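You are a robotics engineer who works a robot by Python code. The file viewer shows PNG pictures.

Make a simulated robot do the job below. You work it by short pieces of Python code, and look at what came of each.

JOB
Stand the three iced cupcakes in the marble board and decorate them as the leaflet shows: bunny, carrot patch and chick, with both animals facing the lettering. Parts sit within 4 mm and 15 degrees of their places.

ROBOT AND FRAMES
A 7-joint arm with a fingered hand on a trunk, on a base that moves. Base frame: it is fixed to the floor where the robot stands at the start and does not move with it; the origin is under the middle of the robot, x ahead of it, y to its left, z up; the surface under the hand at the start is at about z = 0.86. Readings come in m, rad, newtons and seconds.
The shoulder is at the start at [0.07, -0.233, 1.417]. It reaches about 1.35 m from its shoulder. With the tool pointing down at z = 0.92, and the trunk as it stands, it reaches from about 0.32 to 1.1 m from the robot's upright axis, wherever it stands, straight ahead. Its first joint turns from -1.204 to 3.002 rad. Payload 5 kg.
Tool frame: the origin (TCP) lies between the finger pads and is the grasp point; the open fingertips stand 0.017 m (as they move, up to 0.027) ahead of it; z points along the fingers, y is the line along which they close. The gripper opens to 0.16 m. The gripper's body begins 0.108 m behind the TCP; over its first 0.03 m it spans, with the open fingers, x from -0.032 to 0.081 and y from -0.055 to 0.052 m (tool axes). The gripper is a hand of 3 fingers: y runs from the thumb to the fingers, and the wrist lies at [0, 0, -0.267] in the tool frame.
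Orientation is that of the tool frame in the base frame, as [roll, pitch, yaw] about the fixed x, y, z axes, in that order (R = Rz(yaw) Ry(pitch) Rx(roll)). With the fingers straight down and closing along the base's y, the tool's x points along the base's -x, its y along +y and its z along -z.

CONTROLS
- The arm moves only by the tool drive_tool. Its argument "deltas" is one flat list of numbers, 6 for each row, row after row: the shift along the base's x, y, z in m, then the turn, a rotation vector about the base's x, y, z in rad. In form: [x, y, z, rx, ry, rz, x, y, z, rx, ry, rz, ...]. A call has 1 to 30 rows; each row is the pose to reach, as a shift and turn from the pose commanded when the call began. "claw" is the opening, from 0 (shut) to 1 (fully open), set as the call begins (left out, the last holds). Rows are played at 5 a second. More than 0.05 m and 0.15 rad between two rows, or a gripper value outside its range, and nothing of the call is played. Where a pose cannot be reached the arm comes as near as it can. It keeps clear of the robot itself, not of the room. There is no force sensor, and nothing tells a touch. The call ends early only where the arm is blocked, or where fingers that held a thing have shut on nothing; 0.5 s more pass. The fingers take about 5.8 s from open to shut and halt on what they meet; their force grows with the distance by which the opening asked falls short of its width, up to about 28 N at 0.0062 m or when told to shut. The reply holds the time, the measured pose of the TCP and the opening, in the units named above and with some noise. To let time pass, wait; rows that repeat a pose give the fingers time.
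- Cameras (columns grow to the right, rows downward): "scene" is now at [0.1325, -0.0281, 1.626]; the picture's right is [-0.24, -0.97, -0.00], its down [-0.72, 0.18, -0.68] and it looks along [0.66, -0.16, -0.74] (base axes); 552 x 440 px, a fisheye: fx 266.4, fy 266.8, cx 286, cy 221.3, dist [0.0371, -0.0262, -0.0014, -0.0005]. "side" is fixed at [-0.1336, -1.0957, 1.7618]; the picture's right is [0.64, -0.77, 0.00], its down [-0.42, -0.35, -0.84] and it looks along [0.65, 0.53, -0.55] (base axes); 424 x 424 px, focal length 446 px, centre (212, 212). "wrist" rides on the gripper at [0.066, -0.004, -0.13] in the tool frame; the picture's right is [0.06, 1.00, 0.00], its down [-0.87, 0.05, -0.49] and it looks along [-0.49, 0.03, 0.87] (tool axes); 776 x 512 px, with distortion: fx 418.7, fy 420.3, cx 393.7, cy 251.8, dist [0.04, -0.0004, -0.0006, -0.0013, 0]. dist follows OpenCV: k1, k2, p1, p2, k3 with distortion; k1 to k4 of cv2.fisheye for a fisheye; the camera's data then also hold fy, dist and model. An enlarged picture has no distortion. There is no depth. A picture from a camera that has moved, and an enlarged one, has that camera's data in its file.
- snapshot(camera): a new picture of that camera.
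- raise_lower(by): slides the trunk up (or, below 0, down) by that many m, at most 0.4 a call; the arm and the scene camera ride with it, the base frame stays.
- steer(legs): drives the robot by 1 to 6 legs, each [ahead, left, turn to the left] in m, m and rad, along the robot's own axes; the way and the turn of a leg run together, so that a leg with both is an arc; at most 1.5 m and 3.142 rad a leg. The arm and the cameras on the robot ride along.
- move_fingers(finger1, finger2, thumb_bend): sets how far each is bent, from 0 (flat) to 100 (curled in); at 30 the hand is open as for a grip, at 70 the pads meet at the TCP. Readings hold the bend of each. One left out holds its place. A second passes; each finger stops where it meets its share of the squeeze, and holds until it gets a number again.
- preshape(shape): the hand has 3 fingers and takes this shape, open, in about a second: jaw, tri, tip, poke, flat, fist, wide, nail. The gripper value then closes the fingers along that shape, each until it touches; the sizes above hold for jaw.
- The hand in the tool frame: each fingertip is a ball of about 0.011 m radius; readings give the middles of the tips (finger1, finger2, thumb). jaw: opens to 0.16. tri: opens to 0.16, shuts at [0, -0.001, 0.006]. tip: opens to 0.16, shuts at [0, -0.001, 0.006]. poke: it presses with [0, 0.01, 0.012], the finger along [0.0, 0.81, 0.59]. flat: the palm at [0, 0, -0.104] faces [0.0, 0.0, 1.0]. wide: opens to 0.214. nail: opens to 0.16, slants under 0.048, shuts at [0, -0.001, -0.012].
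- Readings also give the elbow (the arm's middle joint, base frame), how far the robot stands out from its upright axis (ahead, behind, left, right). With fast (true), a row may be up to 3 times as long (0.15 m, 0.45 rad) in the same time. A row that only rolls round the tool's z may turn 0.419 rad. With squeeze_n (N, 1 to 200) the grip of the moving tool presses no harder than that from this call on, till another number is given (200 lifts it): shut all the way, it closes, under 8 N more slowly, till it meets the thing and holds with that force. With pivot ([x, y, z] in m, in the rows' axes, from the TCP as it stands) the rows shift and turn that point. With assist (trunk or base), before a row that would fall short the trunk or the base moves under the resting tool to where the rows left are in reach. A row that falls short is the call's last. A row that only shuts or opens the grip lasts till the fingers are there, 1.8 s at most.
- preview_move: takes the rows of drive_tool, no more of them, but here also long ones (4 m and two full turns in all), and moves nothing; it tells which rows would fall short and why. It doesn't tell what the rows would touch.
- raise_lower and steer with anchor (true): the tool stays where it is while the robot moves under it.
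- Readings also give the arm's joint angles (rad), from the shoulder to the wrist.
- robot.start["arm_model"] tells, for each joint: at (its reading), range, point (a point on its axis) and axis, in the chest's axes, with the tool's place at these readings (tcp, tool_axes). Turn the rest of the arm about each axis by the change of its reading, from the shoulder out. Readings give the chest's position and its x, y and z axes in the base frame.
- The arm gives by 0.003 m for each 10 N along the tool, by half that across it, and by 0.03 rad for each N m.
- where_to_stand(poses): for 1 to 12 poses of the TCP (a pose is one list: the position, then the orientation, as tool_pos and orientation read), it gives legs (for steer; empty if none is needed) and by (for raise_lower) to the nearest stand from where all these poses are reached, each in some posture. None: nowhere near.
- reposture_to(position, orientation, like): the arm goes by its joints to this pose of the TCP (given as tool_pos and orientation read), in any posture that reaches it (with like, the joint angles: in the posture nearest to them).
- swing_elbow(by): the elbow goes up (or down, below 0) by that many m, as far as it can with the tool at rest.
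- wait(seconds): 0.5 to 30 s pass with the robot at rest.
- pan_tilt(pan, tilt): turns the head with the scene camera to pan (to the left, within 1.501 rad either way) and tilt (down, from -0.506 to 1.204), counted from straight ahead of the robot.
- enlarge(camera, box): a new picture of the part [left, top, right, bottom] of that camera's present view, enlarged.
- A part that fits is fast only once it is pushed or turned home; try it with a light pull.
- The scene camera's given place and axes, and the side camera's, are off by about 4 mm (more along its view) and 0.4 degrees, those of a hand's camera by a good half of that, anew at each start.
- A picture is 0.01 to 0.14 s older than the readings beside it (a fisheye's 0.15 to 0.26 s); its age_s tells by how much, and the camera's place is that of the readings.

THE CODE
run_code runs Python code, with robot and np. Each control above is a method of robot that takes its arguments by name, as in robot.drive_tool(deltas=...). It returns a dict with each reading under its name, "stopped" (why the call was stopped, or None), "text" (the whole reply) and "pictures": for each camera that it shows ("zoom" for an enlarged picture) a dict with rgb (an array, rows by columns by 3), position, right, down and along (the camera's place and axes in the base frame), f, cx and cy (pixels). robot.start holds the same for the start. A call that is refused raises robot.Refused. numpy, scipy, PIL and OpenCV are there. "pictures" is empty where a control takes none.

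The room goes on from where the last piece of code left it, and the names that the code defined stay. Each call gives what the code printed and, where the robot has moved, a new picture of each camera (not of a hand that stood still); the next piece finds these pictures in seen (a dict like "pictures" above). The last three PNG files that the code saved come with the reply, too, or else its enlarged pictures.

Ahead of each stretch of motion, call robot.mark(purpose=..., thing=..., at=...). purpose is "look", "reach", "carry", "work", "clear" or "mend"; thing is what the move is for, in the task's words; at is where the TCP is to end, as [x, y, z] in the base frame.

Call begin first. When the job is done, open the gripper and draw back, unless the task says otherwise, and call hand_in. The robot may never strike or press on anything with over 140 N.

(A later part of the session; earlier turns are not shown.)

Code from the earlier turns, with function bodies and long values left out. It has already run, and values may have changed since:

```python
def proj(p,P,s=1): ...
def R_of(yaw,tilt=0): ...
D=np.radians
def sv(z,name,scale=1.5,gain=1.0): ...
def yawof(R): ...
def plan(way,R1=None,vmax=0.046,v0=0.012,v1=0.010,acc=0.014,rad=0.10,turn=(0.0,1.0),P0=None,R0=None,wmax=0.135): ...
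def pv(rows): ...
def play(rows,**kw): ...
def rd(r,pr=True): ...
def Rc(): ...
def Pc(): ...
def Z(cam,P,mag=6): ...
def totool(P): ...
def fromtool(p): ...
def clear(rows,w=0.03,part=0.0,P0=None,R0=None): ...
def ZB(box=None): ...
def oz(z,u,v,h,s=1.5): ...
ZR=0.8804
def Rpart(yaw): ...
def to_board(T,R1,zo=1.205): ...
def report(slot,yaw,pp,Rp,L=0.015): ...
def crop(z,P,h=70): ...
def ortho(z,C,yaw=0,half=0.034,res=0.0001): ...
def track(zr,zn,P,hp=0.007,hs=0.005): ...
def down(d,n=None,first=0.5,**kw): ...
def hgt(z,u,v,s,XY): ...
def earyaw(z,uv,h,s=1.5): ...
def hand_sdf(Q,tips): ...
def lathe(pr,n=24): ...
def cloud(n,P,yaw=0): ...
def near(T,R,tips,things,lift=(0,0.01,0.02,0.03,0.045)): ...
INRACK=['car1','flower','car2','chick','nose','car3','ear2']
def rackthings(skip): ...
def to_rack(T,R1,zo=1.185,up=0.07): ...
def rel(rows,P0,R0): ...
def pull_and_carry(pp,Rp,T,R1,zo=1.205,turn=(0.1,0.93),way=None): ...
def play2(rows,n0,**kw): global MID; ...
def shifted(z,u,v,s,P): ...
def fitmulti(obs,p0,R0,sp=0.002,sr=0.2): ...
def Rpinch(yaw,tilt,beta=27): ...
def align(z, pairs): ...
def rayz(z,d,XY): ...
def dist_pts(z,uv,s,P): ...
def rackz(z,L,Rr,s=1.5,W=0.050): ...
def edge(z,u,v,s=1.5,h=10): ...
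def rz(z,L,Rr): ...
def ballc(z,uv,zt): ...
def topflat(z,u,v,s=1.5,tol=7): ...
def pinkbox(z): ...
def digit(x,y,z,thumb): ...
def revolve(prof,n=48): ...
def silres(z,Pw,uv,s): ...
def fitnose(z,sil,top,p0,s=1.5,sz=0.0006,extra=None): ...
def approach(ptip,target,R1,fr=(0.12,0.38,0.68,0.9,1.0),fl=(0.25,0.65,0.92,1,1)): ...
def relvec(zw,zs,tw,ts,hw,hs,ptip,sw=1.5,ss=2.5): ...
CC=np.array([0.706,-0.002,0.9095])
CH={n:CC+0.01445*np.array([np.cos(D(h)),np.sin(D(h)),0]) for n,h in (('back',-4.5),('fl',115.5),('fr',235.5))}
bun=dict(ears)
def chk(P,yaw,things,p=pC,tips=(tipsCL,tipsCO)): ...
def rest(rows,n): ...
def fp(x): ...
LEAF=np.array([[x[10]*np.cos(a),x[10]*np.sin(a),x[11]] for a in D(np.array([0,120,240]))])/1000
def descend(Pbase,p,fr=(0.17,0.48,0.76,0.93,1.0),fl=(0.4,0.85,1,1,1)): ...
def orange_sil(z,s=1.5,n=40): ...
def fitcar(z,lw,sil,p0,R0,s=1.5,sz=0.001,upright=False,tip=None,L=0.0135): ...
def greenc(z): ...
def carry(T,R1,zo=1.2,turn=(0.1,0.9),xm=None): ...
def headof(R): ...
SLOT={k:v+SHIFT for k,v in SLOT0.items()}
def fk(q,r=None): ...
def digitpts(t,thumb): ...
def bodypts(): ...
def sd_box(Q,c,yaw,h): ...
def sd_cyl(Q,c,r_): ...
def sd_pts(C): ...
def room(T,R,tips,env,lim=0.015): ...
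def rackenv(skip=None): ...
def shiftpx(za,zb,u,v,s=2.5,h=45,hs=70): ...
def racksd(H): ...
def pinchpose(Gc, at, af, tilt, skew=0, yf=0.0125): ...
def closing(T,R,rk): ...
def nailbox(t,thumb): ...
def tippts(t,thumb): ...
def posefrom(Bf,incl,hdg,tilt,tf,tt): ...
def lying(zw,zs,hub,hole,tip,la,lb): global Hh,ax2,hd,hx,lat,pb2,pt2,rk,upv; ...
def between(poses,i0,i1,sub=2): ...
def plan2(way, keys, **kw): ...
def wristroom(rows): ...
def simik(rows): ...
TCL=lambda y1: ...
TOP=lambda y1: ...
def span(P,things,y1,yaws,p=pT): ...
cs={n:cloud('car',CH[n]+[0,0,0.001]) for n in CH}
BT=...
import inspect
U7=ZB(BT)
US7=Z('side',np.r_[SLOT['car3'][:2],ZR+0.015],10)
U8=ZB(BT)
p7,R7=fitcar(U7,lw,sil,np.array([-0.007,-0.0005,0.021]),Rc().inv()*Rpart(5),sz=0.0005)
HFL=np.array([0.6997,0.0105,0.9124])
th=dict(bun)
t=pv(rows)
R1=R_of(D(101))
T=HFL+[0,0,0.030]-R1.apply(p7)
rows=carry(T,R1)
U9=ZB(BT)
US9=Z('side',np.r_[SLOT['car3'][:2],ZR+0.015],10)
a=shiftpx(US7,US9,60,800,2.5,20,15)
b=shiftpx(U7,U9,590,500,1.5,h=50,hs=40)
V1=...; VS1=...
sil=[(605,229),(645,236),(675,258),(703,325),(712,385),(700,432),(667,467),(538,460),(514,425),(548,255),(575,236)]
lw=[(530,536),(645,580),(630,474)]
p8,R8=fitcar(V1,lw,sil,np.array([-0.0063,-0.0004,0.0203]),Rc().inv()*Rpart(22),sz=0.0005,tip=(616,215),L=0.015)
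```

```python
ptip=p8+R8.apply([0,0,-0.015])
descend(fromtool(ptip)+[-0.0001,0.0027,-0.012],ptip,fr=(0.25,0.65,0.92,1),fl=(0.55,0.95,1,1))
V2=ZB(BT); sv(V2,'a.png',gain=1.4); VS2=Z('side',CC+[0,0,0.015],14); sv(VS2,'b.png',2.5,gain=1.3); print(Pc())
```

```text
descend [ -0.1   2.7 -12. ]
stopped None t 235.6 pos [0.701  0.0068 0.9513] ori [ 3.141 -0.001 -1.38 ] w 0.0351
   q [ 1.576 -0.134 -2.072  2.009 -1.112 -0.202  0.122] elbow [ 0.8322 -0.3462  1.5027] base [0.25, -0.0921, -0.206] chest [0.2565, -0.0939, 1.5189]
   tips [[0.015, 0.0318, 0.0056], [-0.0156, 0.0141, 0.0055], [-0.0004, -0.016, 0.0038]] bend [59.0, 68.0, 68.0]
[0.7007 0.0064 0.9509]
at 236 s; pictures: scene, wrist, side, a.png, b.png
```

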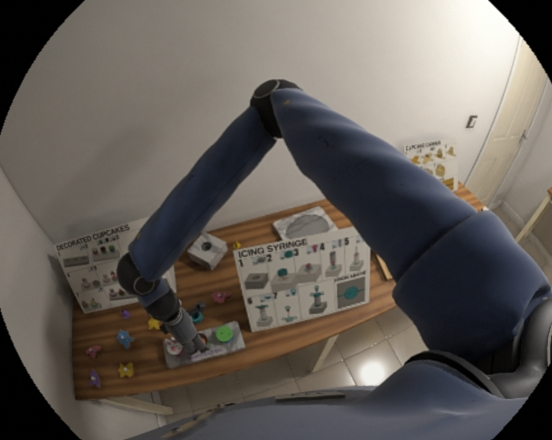

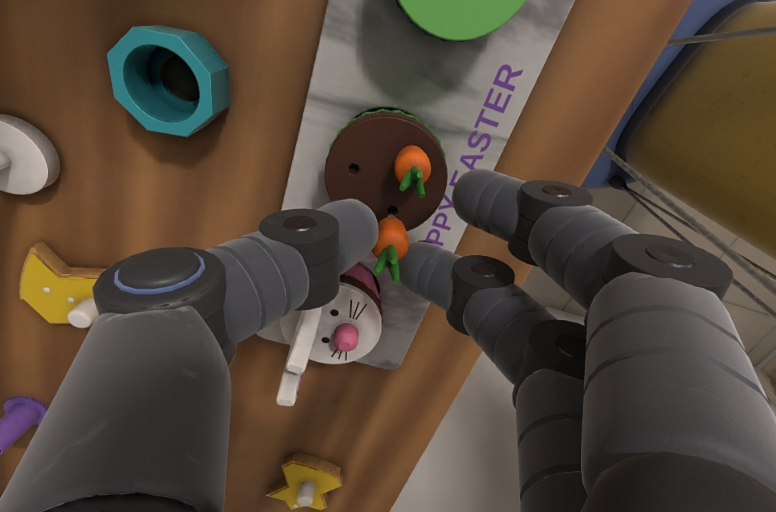

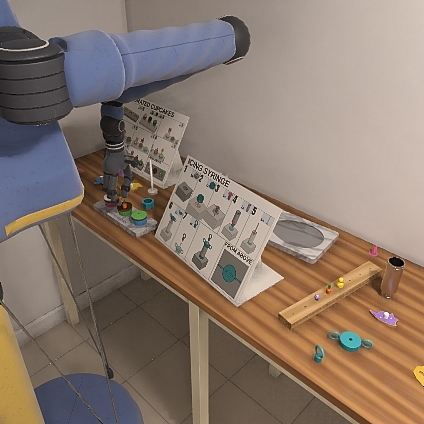

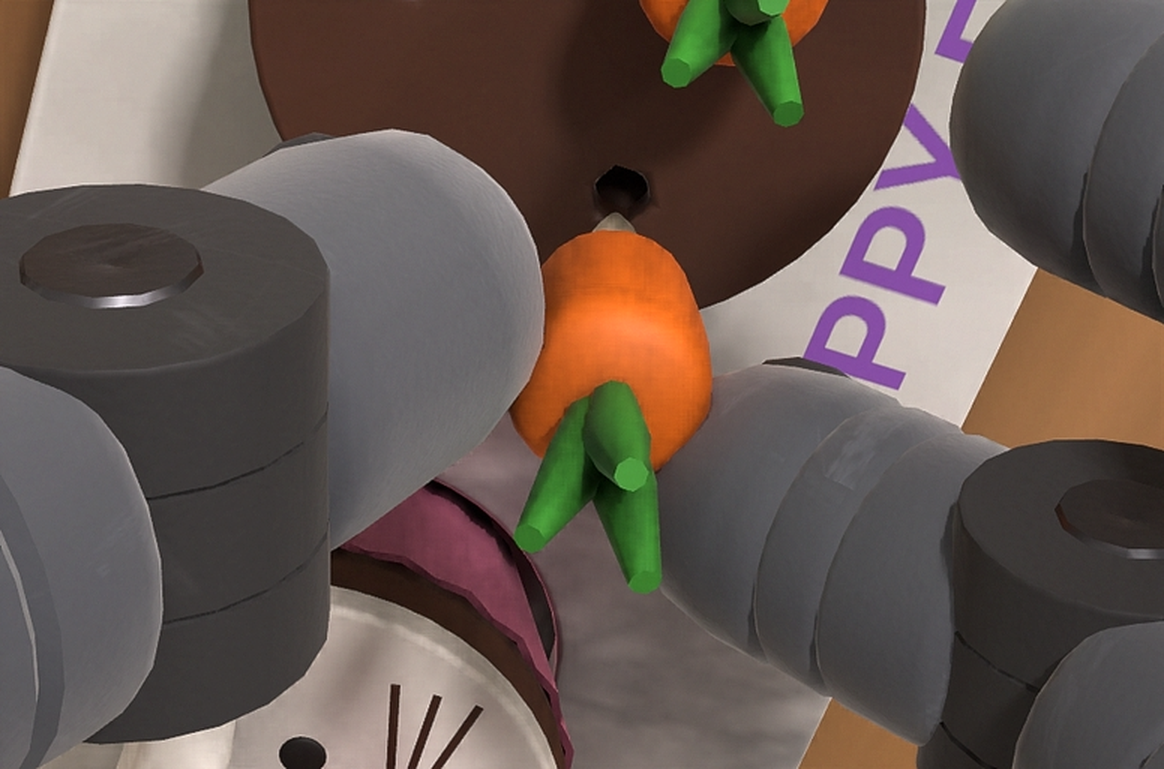

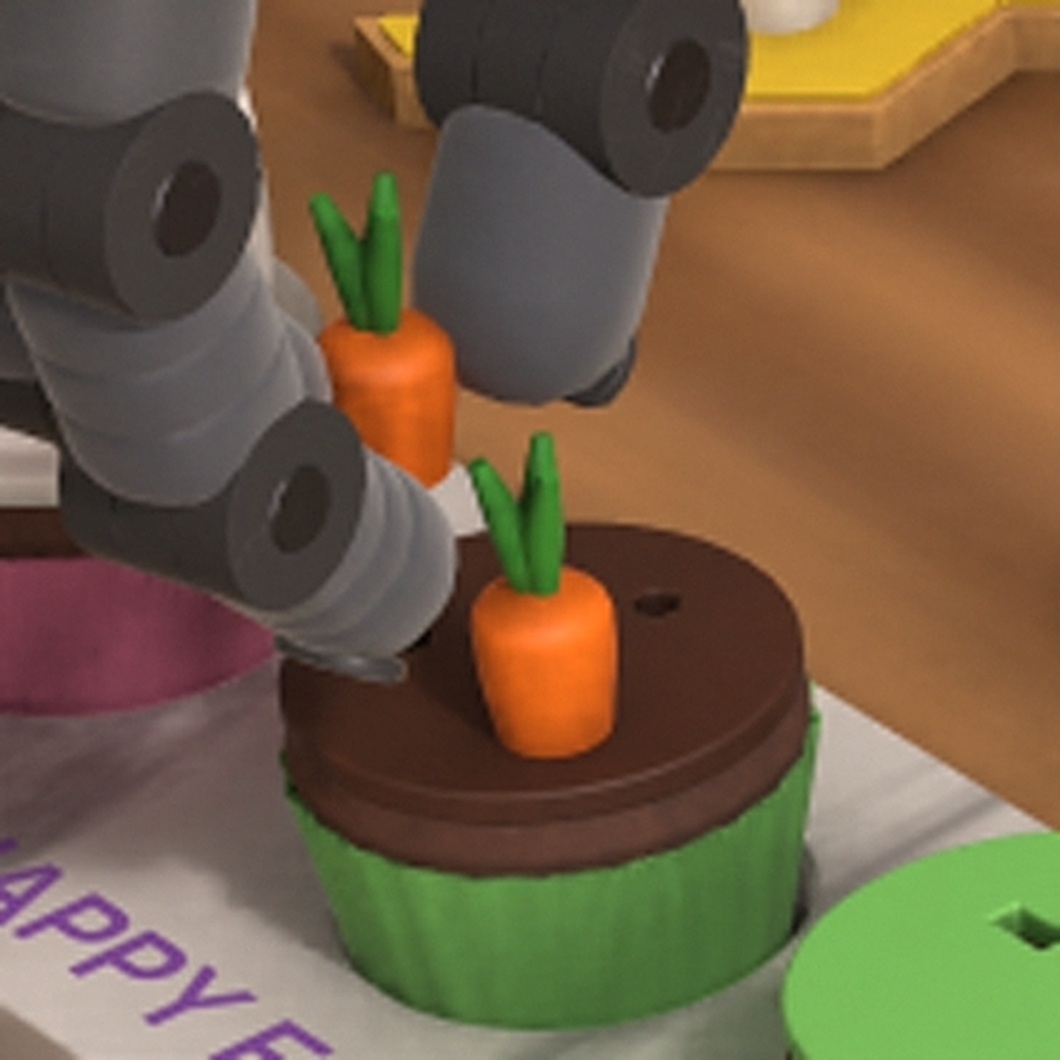

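```python
sh=shiftpx(VS1,VS2,370,180,2.5,28,45) if False else np.array([-6,81.5])
for i,ts in ((1,(325,118)),(0,(389,94))):
    pl=p8+R8.apply(LEAF[i])
    d=relvec(V2,VS2,lw[i],np.array(ts)+sh,(622,194),(408,637),pl)
    tipd=d+Rc().apply(pl-ptip)
    print('hole - pin tip',tipd*1000)
print('plane',oz(V2,622,194,0.9124)-fromtool(ptip), oz(V2,622,194,0.9124),Pc())
print(proj(V2,fromtool(ptip))*1.5)
```

```text
align [[-0.4865  1.2514  1.2357]]
hole-tip mm [  2.1991  -2.6104 -51.8619] miss 0.017427809002043777 0.0071944297032551915 hole [0.6986 0.0124 0.9109]
hole - pin tip [-0.5131 -0.0567 -4.8029]
align [[-0.3243  1.1276  1.2276]]
hole-tip mm [ -5.3114  -1.5068 -51.6333] miss 0.023802492143999803 0.10071007612579978 hole [0.6987 0.0123 0.911 ]
hole - pin tip [-0.4857 -0.1651 -4.6935]
plane [-0.0004 -0.0007 -0.0033] [0.6988 0.0118 0.9124] [0.7007 0.0064 0.9509]
[614.6772 217.8216]
at 236 s; pictures: none, as the robot has not moved
```

```python
play([[-0.0004,-0.0003,-0.002,0,0,0],[-0.0005,-0.0003,-0.0055,0,0,0],[-0.0005,-0.0003,-0.009,0,0,0]])
V3=ZB(BT); b=shiftpx(V2,V3,590,500,1.5,h=50,hs=40); print(b,Pc())
if np.linalg.norm(b)<10:
    play([[0,0,-0.003,0,0,0],[0,0,-0.0065,0,0,0],[0,0,-0.008,0,0,0]])
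    V3=ZB(BT); print(shiftpx(V2,V3,590,500,1.5,h=50,hs=40),Pc())
sv(V3,'a.png',gain=1.4); VS3=Z('side',CC+[0,0,0.015],14); sv(VS3,'b.png',2.5,gain=1.3)
```

```text
stopped None t 236.5 pos [0.7005 0.0056 0.9414] ori [ 3.141 -0.001 -1.38 ] w 0.0351
   q [ 1.564 -0.134 -2.082  2.    -1.107 -0.215  0.115] elbow [ 0.8274 -0.3483  1.4955] base [0.25, -0.0921, -0.206] chest [0.2565, -0.0938, 1.5189]
   tips [[0.015, 0.0318, 0.0056], [-0.0156, 0.0141, 0.0055], [-0.0004, -0.016, 0.0038]] bend [59.0, 68.0, 68.0]
[ 4.3015 -3.2515] [0.7022 0.0057 0.9409]
stopped None t 237.3 pos [0.7004 0.0052 0.9346] ori [-3.14  -0.001 -1.38 ] w 0.0351
   q [ 1.553 -0.134 -2.091  1.991 -1.103 -0.222  0.106] elbow [ 0.8329 -0.3464  1.4947] base [0.25, -0.0921, -0.206] chest [0.2566, -0.0939, 1.5189]
   tips [[0.015, 0.0318, 0.0056], [-0.0156, 0.0141, 0.0055], [-0.0004, -0.016, 0.0038]] bend [59.0, 68.0, 68.0]
[ 2.7852 -6.656 ] [0.7003 0.0043 0.9342]
at 237 s; pictures: scene, wrist, side, a.png, b.png
```

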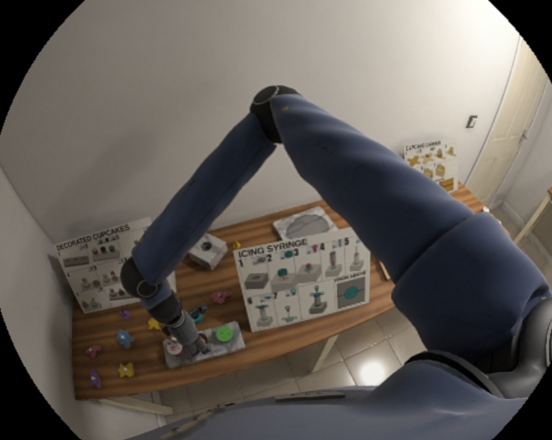

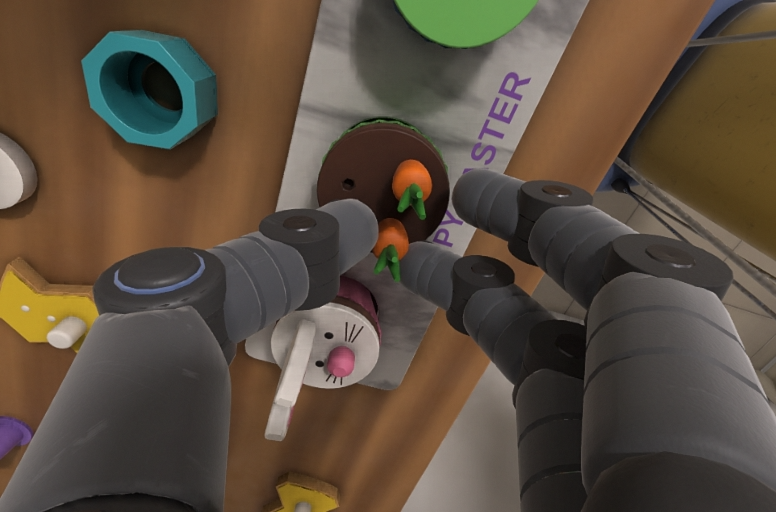

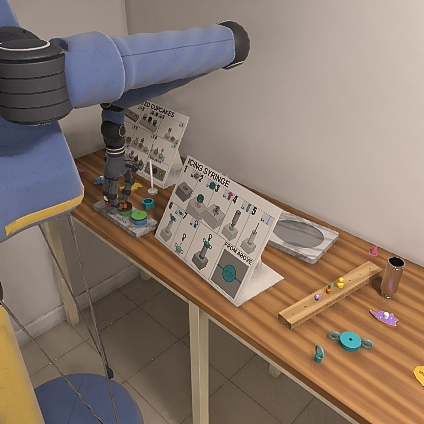

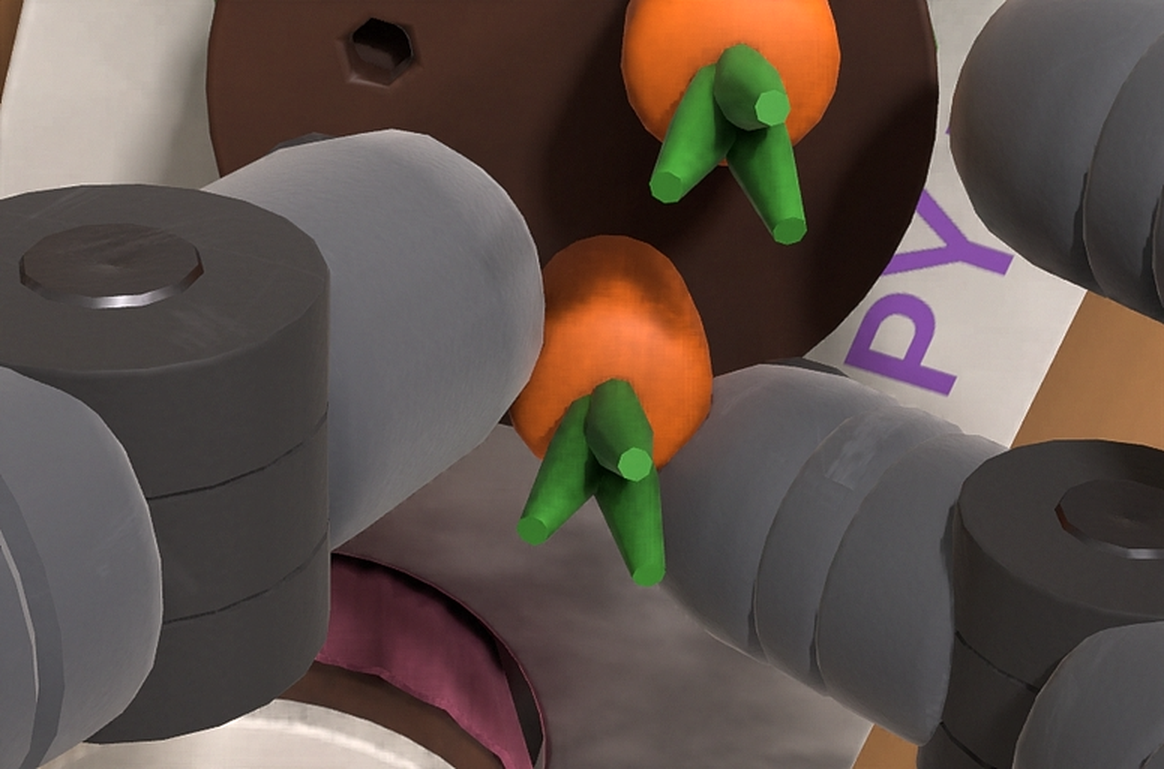

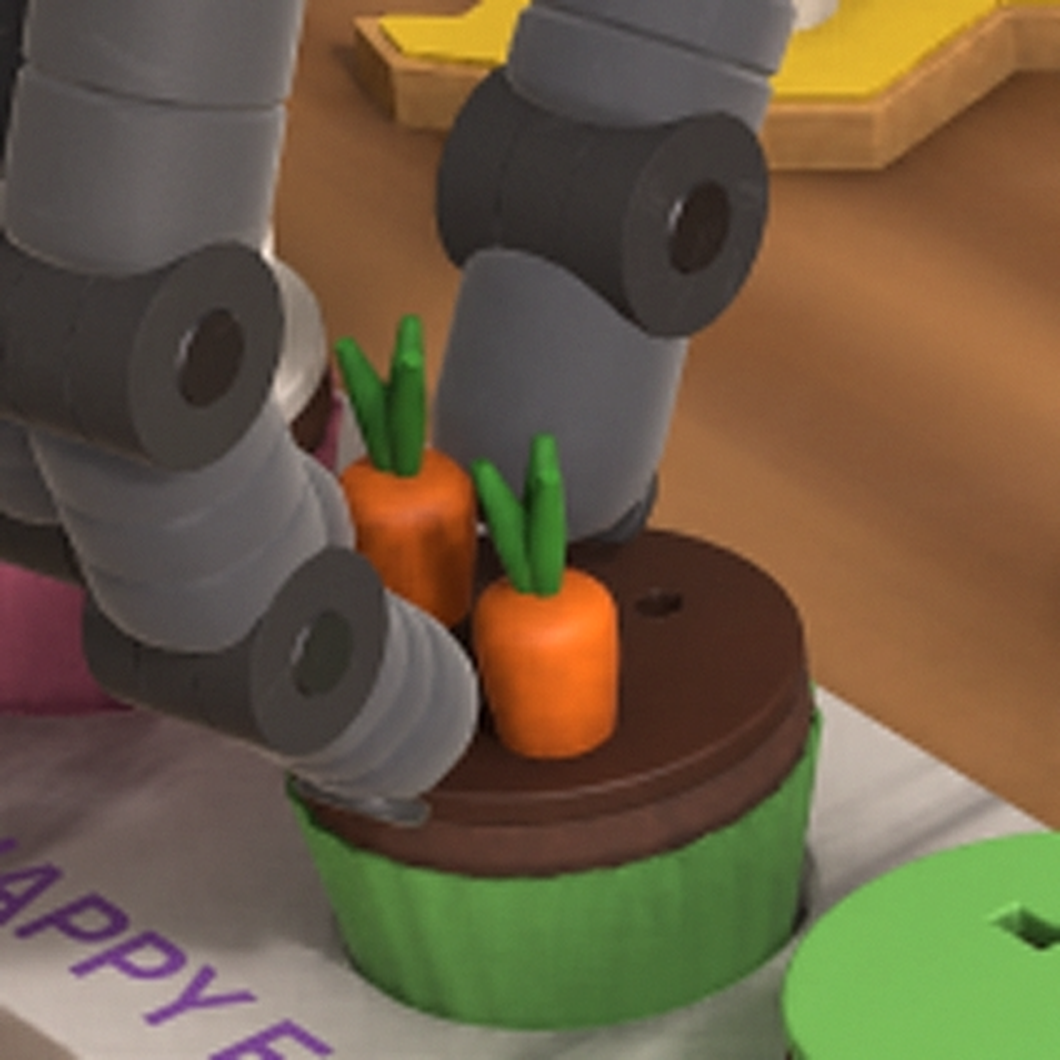

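```python
robot.mark(purpose='clear',thing='carrot',at=list(map(float,Pc()+[0,0,0.05])))
r=rd(robot.move_fingers(finger1=50,finger2=65,thumb_bend=64.8)); print(r['fingertips'],r['bend'])
V4=ZB(BT); sv(V4,'a.png',gain=1.4); VS4=Z('side',CC+[0,0,0.015],14); sv(VS4,'b.png',2.5,gain=1.3)
V4b=ZB([290,110,490,290]); 
```

```text
stopped None t 238.6 pos [0.7    0.0059 0.9344] ori [-3.14  -0.001 -1.38 ] w 0.0507
   q [ 1.553 -0.136 -2.091  1.991 -1.101 -0.223  0.106] elbow [ 0.8309 -0.3442  1.4939] base [0.25, -0.0921, -0.206] chest [0.2565, -0.0939, 1.5189]
[[0.015, 0.0407, 0.0075], [-0.0152, 0.0192, 0.0074], [-0.0004, -0.0227, 0.0048]] [55.0, 66.0, 64.0]
at 239 s; pictures: scene, wrist, side, a.png, b.png
```

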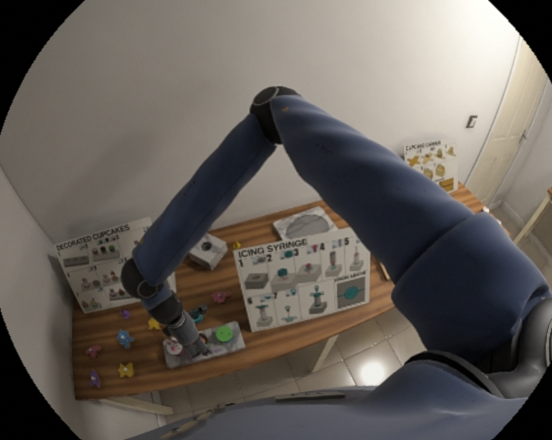

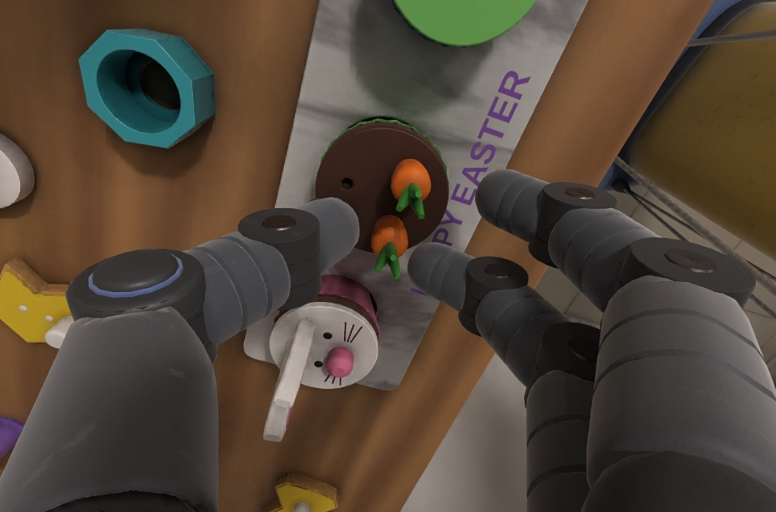

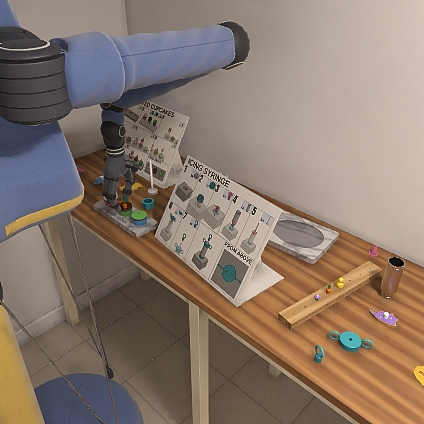

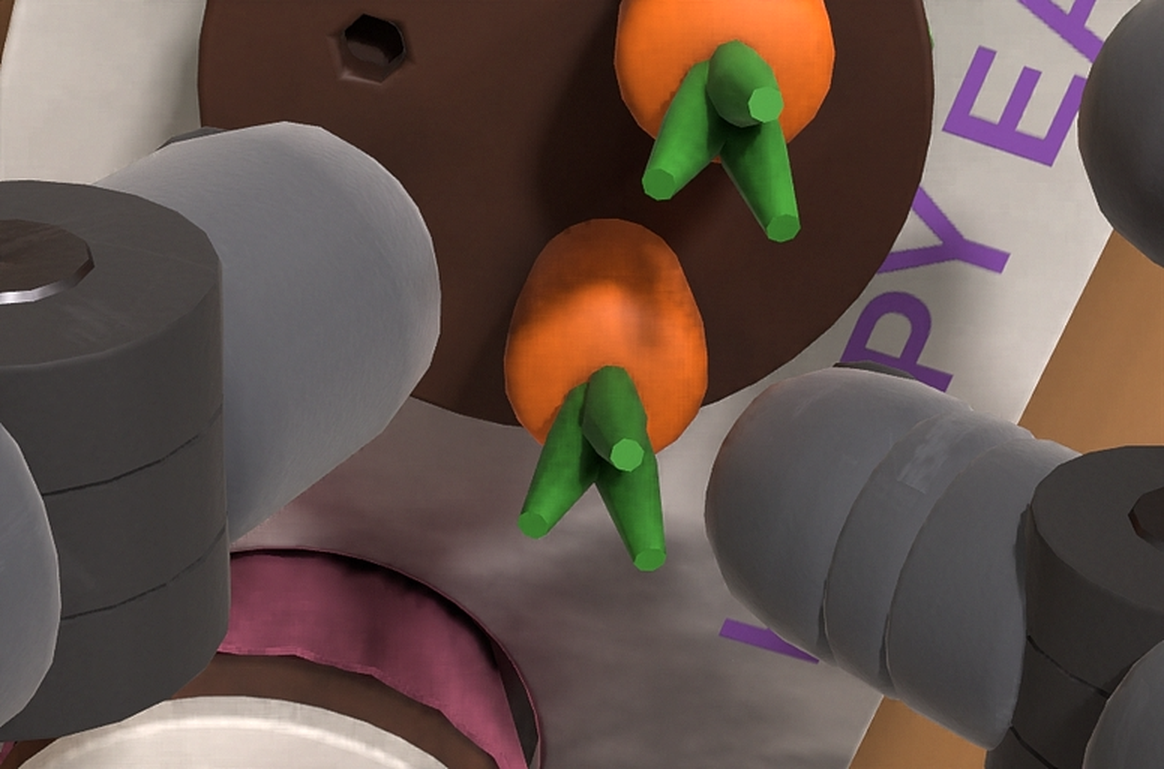

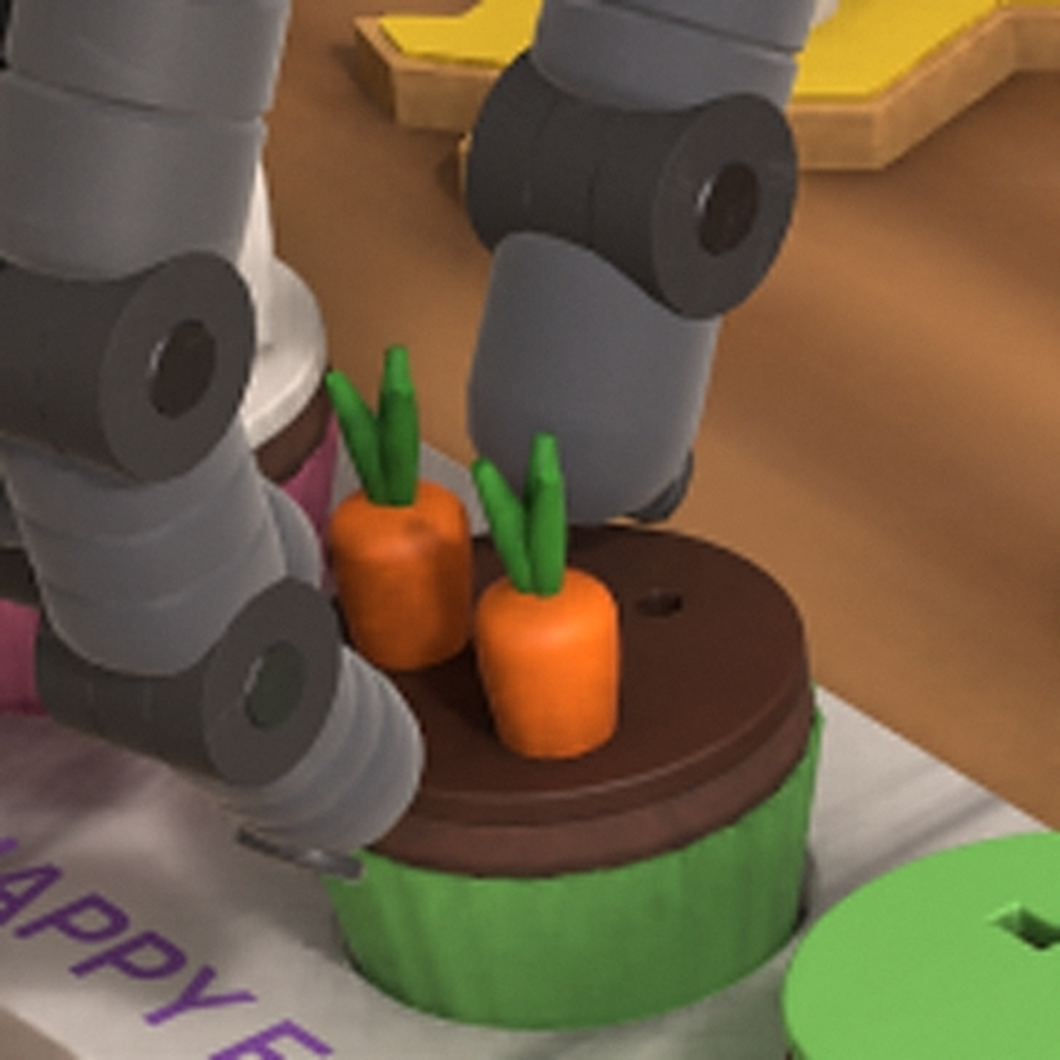

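```python
th=dict(bun); th['fr']=cs['fr']; th['fl']=cs['fl']
pT2=np.array([-0.0066,-0.0004,0.0212])
for y1 in (0.05,0.06):
    print(y1,span(CH['back']+[0,0,0.003],th,y1,range(-50,165,5),pT2))
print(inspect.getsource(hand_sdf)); print(TCL(0.05),TOP(0.05))
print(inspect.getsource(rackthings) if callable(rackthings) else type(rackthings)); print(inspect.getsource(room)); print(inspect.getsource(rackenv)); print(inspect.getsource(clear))
```

```text
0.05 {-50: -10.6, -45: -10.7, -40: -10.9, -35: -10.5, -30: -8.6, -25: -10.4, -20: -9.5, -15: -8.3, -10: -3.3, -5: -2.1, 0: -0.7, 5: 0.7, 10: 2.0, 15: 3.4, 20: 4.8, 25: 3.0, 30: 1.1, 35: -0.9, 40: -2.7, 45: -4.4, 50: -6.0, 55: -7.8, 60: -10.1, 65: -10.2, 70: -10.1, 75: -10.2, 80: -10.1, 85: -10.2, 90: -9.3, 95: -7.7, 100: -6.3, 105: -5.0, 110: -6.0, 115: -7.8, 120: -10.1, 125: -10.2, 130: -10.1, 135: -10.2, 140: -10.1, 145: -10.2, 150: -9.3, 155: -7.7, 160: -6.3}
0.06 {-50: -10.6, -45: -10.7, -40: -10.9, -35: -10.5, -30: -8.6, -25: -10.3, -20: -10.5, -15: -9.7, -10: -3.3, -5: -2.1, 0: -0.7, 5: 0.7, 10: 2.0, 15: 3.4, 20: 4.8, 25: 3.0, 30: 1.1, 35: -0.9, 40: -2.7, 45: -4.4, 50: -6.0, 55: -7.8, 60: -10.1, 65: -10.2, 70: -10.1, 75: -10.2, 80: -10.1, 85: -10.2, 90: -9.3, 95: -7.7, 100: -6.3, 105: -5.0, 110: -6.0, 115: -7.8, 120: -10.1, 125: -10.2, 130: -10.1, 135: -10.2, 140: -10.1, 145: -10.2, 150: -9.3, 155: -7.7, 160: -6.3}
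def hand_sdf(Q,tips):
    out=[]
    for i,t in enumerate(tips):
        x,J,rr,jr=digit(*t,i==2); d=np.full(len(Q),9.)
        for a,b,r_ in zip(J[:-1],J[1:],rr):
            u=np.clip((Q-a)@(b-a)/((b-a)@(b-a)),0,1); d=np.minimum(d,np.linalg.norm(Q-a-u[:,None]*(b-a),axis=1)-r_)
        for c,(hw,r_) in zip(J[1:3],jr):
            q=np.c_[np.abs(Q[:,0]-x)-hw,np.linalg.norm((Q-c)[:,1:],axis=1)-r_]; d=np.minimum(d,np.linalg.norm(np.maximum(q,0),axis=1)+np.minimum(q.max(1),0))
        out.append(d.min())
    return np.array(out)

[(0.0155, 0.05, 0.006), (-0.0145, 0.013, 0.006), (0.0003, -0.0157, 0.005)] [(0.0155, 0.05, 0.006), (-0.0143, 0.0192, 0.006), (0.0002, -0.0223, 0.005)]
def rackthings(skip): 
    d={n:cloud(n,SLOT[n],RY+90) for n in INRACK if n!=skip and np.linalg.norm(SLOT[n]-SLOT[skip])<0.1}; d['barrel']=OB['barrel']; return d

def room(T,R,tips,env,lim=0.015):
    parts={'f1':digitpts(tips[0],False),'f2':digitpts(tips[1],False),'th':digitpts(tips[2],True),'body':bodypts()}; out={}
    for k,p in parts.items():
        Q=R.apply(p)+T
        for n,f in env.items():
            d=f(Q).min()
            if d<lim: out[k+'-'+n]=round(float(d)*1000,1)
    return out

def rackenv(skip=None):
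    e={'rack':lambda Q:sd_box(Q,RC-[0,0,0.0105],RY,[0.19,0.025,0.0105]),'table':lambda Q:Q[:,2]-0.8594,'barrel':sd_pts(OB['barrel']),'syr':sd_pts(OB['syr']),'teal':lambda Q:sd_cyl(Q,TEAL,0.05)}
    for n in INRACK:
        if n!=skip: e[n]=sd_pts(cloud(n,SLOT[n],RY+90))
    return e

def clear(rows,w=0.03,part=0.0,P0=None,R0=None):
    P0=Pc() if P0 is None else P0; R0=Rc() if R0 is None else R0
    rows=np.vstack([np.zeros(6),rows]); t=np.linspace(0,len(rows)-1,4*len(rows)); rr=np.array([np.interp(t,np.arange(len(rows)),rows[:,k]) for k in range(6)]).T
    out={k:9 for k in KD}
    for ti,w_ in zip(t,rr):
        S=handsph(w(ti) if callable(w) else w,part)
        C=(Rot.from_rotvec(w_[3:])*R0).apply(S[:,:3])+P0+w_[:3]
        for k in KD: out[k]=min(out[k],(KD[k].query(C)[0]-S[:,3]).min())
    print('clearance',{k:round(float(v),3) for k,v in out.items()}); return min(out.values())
at 239 s; pictures: none, as the robot has not moved
```

```python
def back(T,R1,zo=1.19,turn=(0.12,0.88)):
    P=Pc(); way=[P+[0,0,0.13],[0.755,max(-0.08,P[1]-0.06) if P[1]>-0.05 else P[1]-0.05,zo],[0.78+0.35*max(0,T[0]-0.77),-0.42,zo],[max(0.735,T[0]-0.03),T[1]+0.02,zo-0.005],[T[0],T[1],1.06],T]
    return plan(way,R1,rad=0.08,turn=turn,v0=0.005,v1=0.008,vmax=0.049,acc=0.017)
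PB=np.r_[SLOT['car2'][:2],0.8808]; R1=R_of(D(0)); T=PB-R1.apply(pT2)+[0,0,0.022]
print(span(PB,rackthings('car2'),0.05,[-5,0,5],pT2))
rows=back(T,R1); print(len(rows)); print(np.round(rows+np.r_[Pc(),0,0,0],3)); t=pv(rows); print(clear(rows,0.06,0.0))
```

```text
{-5: 20.6, 0: 22.0, 5: 22.5}
27
[[ 0.701  0.005  0.949  0.     0.     0.   ]
 [ 0.701  0.005  0.979  0.     0.     0.   ]
 [ 0.702  0.004  1.024  0.     0.     0.   ]
 [ 0.709 -0.004  1.07   0.     0.     0.   ]
 [ 0.722 -0.019  1.114  0.    -0.    -0.047]
 [ 0.739 -0.041  1.153  0.    -0.    -0.113]
 [ 0.753 -0.078  1.179  0.    -0.    -0.191]
 [ 0.761 -0.124  1.19   0.    -0.    -0.279]
 [ 0.765 -0.172  1.19   0.    -0.    -0.375]
 [ 0.77  -0.219  1.19   0.001 -0.001 -0.479]
 [ 0.774 -0.267  1.19   0.001 -0.001 -0.589]
 [ 0.778 -0.315  1.19   0.001 -0.001 -0.702]
 [ 0.782 -0.363  1.19   0.001 -0.001 -0.818]
 [ 0.784 -0.411  1.19   0.001 -0.001 -0.935]
 [ 0.783 -0.458  1.189  0.001 -0.001 -1.051]
 [ 0.78  -0.506  1.189  0.001 -0.001 -1.165]
 [ 0.776 -0.554  1.188  0.001 -0.002 -1.274]
 [ 0.772 -0.602  1.187  0.002 -0.002 -1.379]
 [ 0.768 -0.65   1.186  0.002 -0.002 -1.476]
 [ 0.765 -0.697  1.181  0.002 -0.002 -1.565]
 [ 0.768 -0.736  1.155  0.002 -0.002 -1.643]
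 [ 0.778 -0.751  1.111  0.002 -0.002 -1.71 ]
 [ 0.786 -0.756  1.064  0.002 -0.002 -1.761]
 [ 0.79  -0.759  1.017  0.002 -0.002 -1.761]
 [ 0.791 -0.759  0.971  0.002 -0.002 -1.761]
 [ 0.791 -0.759  0.939  0.002 -0.002 -1.761]
 [ 0.791 -0.759  0.924  0.002 -0.002 -1.761]]
27 rows: every row is in reach
clearance {'syr': 0.042, 'cupl': 0.182, 'plunger': 0.115, 'barrel': 0.104}
0.04197404438428763
at 239 s; pictures: scene, wrist, side
```

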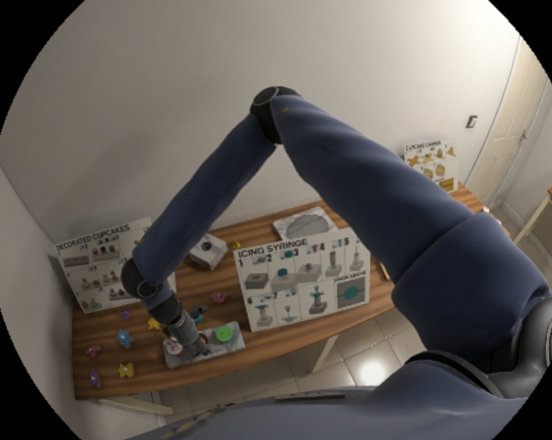

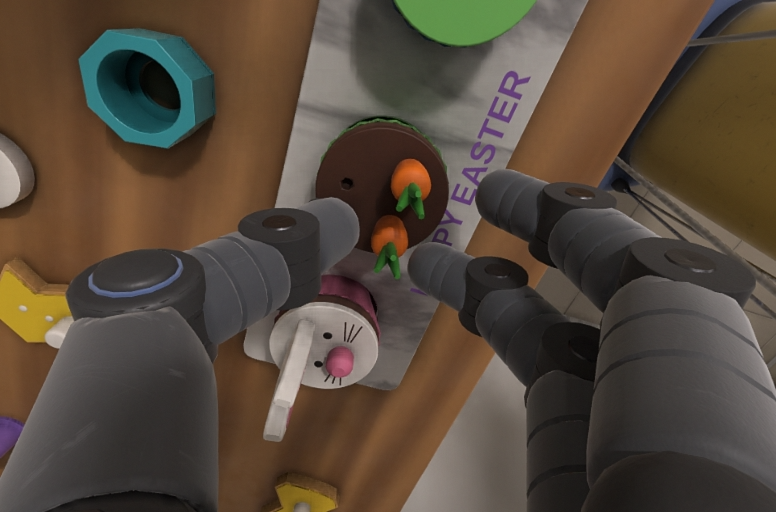

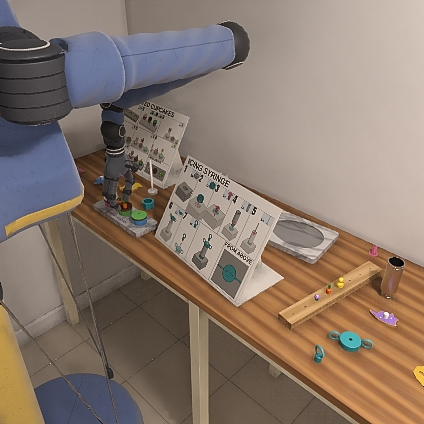

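```python
robot.mark(purpose='reach',thing='carrot',at=list(map(float,PB-R1.apply(pT2))))
play(np.vstack([[0,0,0.004,0,0,0],rows]))
W1=ZB(BT); sv(W1,'a.png'); WS1=Z('side',np.r_[SLOT['car2'][:2],ZR+0.015],10); sv(WS1,'b.png',2.5); VS5=Z('side',CC+[0,0,0.015],14); sv(VS5,'c.png',2,gain=1.3); print(Pc())
```

```text
stopped None t 245.4 pos [ 0.79   -0.7582  0.9234] ori [-3.139  0.002 -3.141] w 0.0609
   q [ 1.611  1.105 -2.145  1.726 -1.035 -0.07   0.387] elbow [ 0.4416 -0.8727  1.5076] base [0.25, -0.0921, -0.206] chest [0.2537, -0.1005, 1.5176]
   tips [[0.0151, 0.0503, 0.0071], [-0.0157, 0.0192, 0.0068], [0.0007, -0.0246, 0.0053]] bend [50.0, 65.0, 64.0]
[ 0.7886 -0.7579  0.9237]
at 245 s; pictures: scene, wrist, side, a.png, b.png, c.png
```

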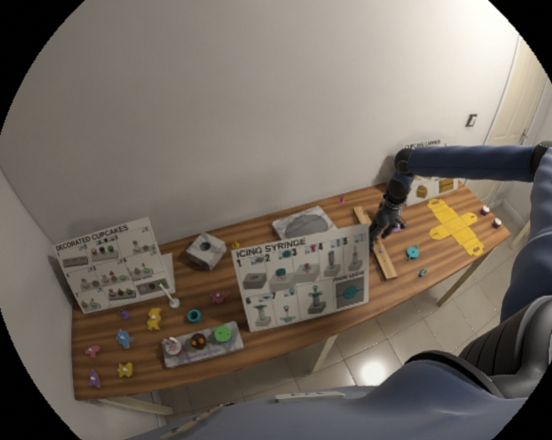

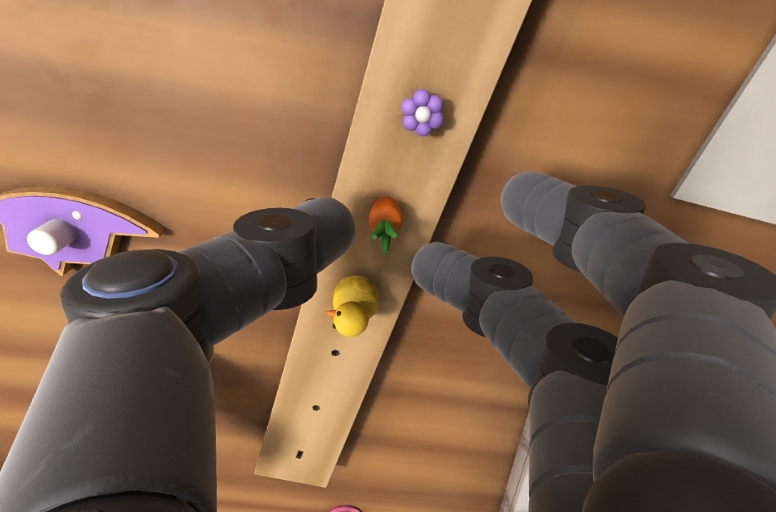

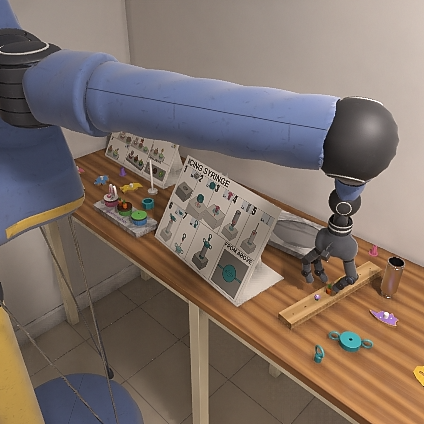

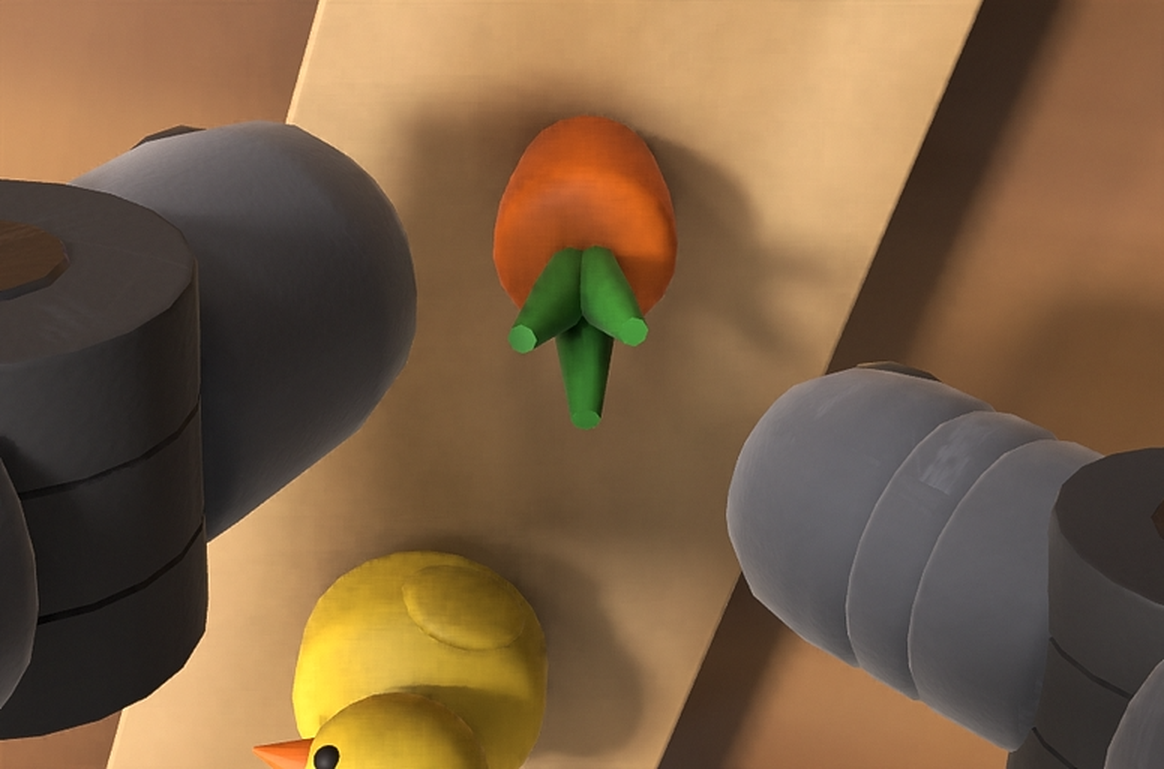

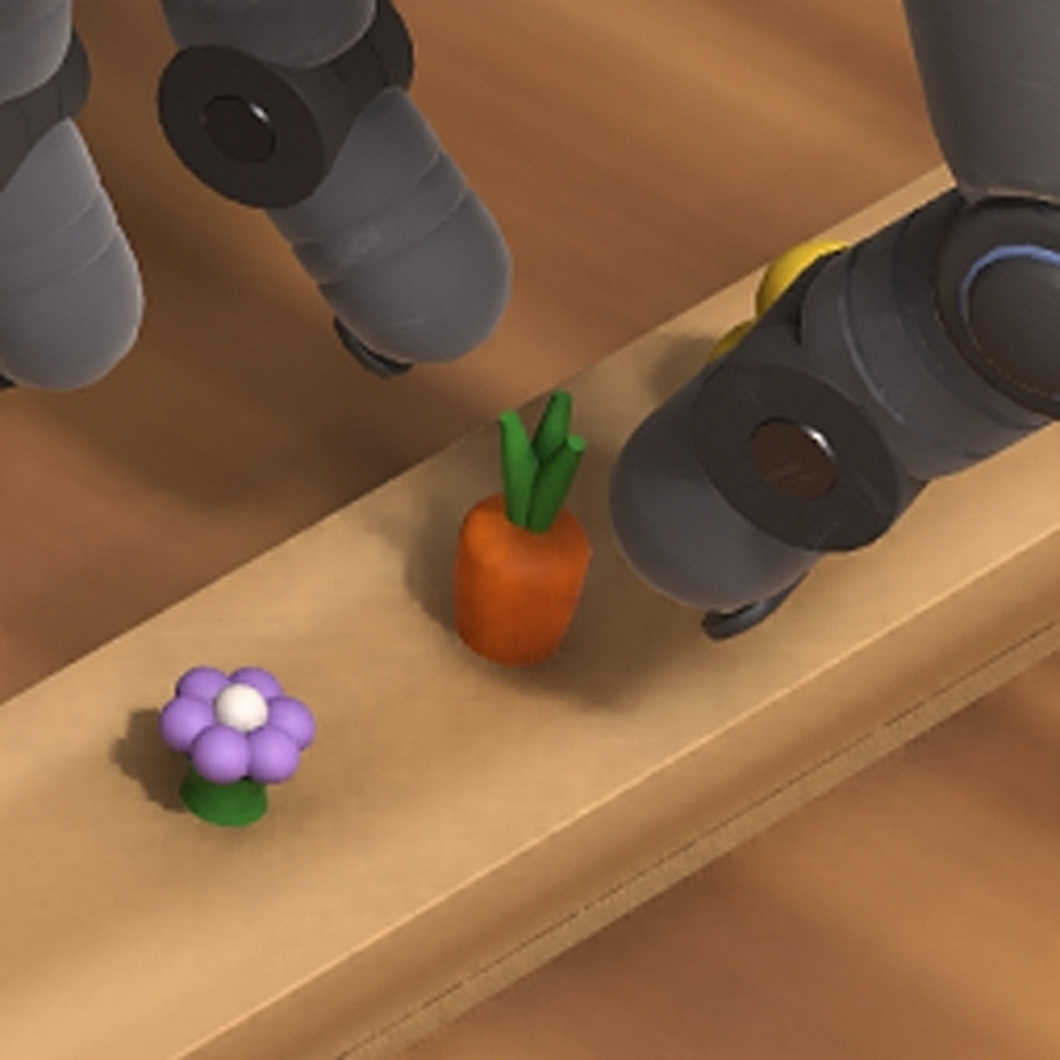

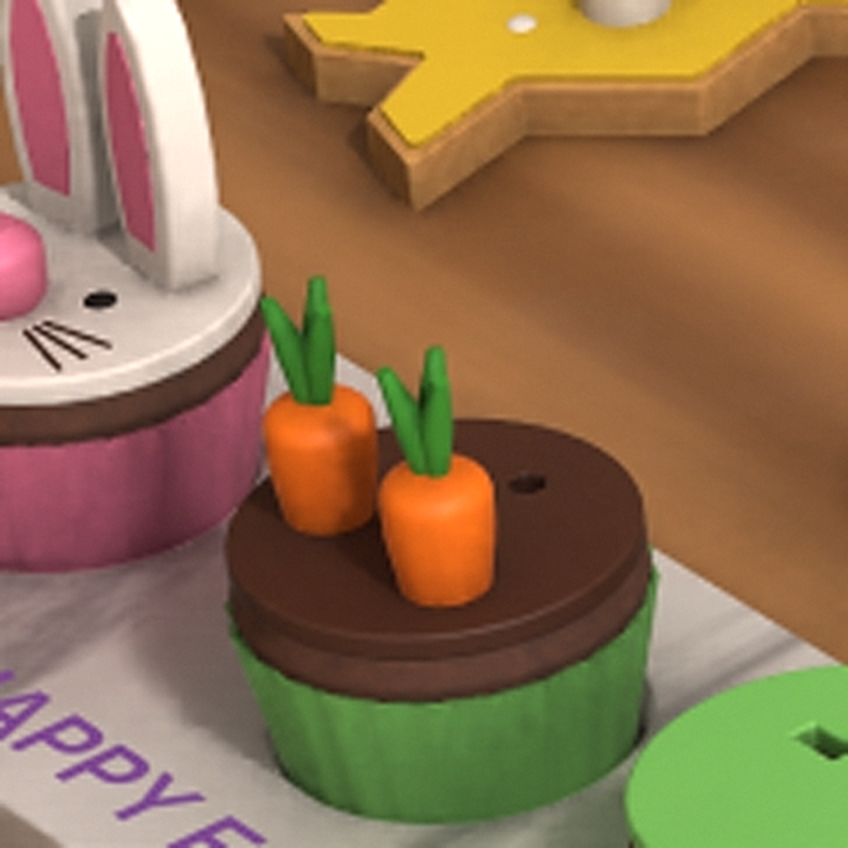

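```python
sil=[(590,115),(622,121),(648,145),(671,200),(677,245),(668,287),(648,313),(518,304),(498,272),(494,238),(502,195),(527,143),(555,122)]
lw=[(586,419),(632,331),(523,338)]
for sz in (0.0001,0.01):
    p,R=fitcar(W1,lw,sil,totool(PB),Rc().inv()*Rpart(8),sz=sz,upright=True); print(fromtool(p))
CK1=Z('wrist',np.r_[SLOT['chick'][:2],ZR+0.017],6); sv(CK1,'a.png',gain=1.2)
FL1=Z('wrist',np.r_[SLOT['flower'][:2],ZR+0.012],6); sv(FL1,'b.png',gain=1.1)
```

```text
base [-6.6 -1.9 43. ] mid [-6.5 -2.  28. ] up [ 0.002 -0.002 -1.   ] tilt 0.2 leaf heading 8.0 rms 0.76
[ 0.7952 -0.7598  0.8808]
base [-6.9 -1.9 43.7] mid [-6.9 -2.  28.7] up [ 0.001 -0.002 -1.   ] tilt 0.1 leaf heading 8.0 rms 0.71
[ 0.7956 -0.7598  0.8801]
at 245 s; pictures: a.png, b.png
```

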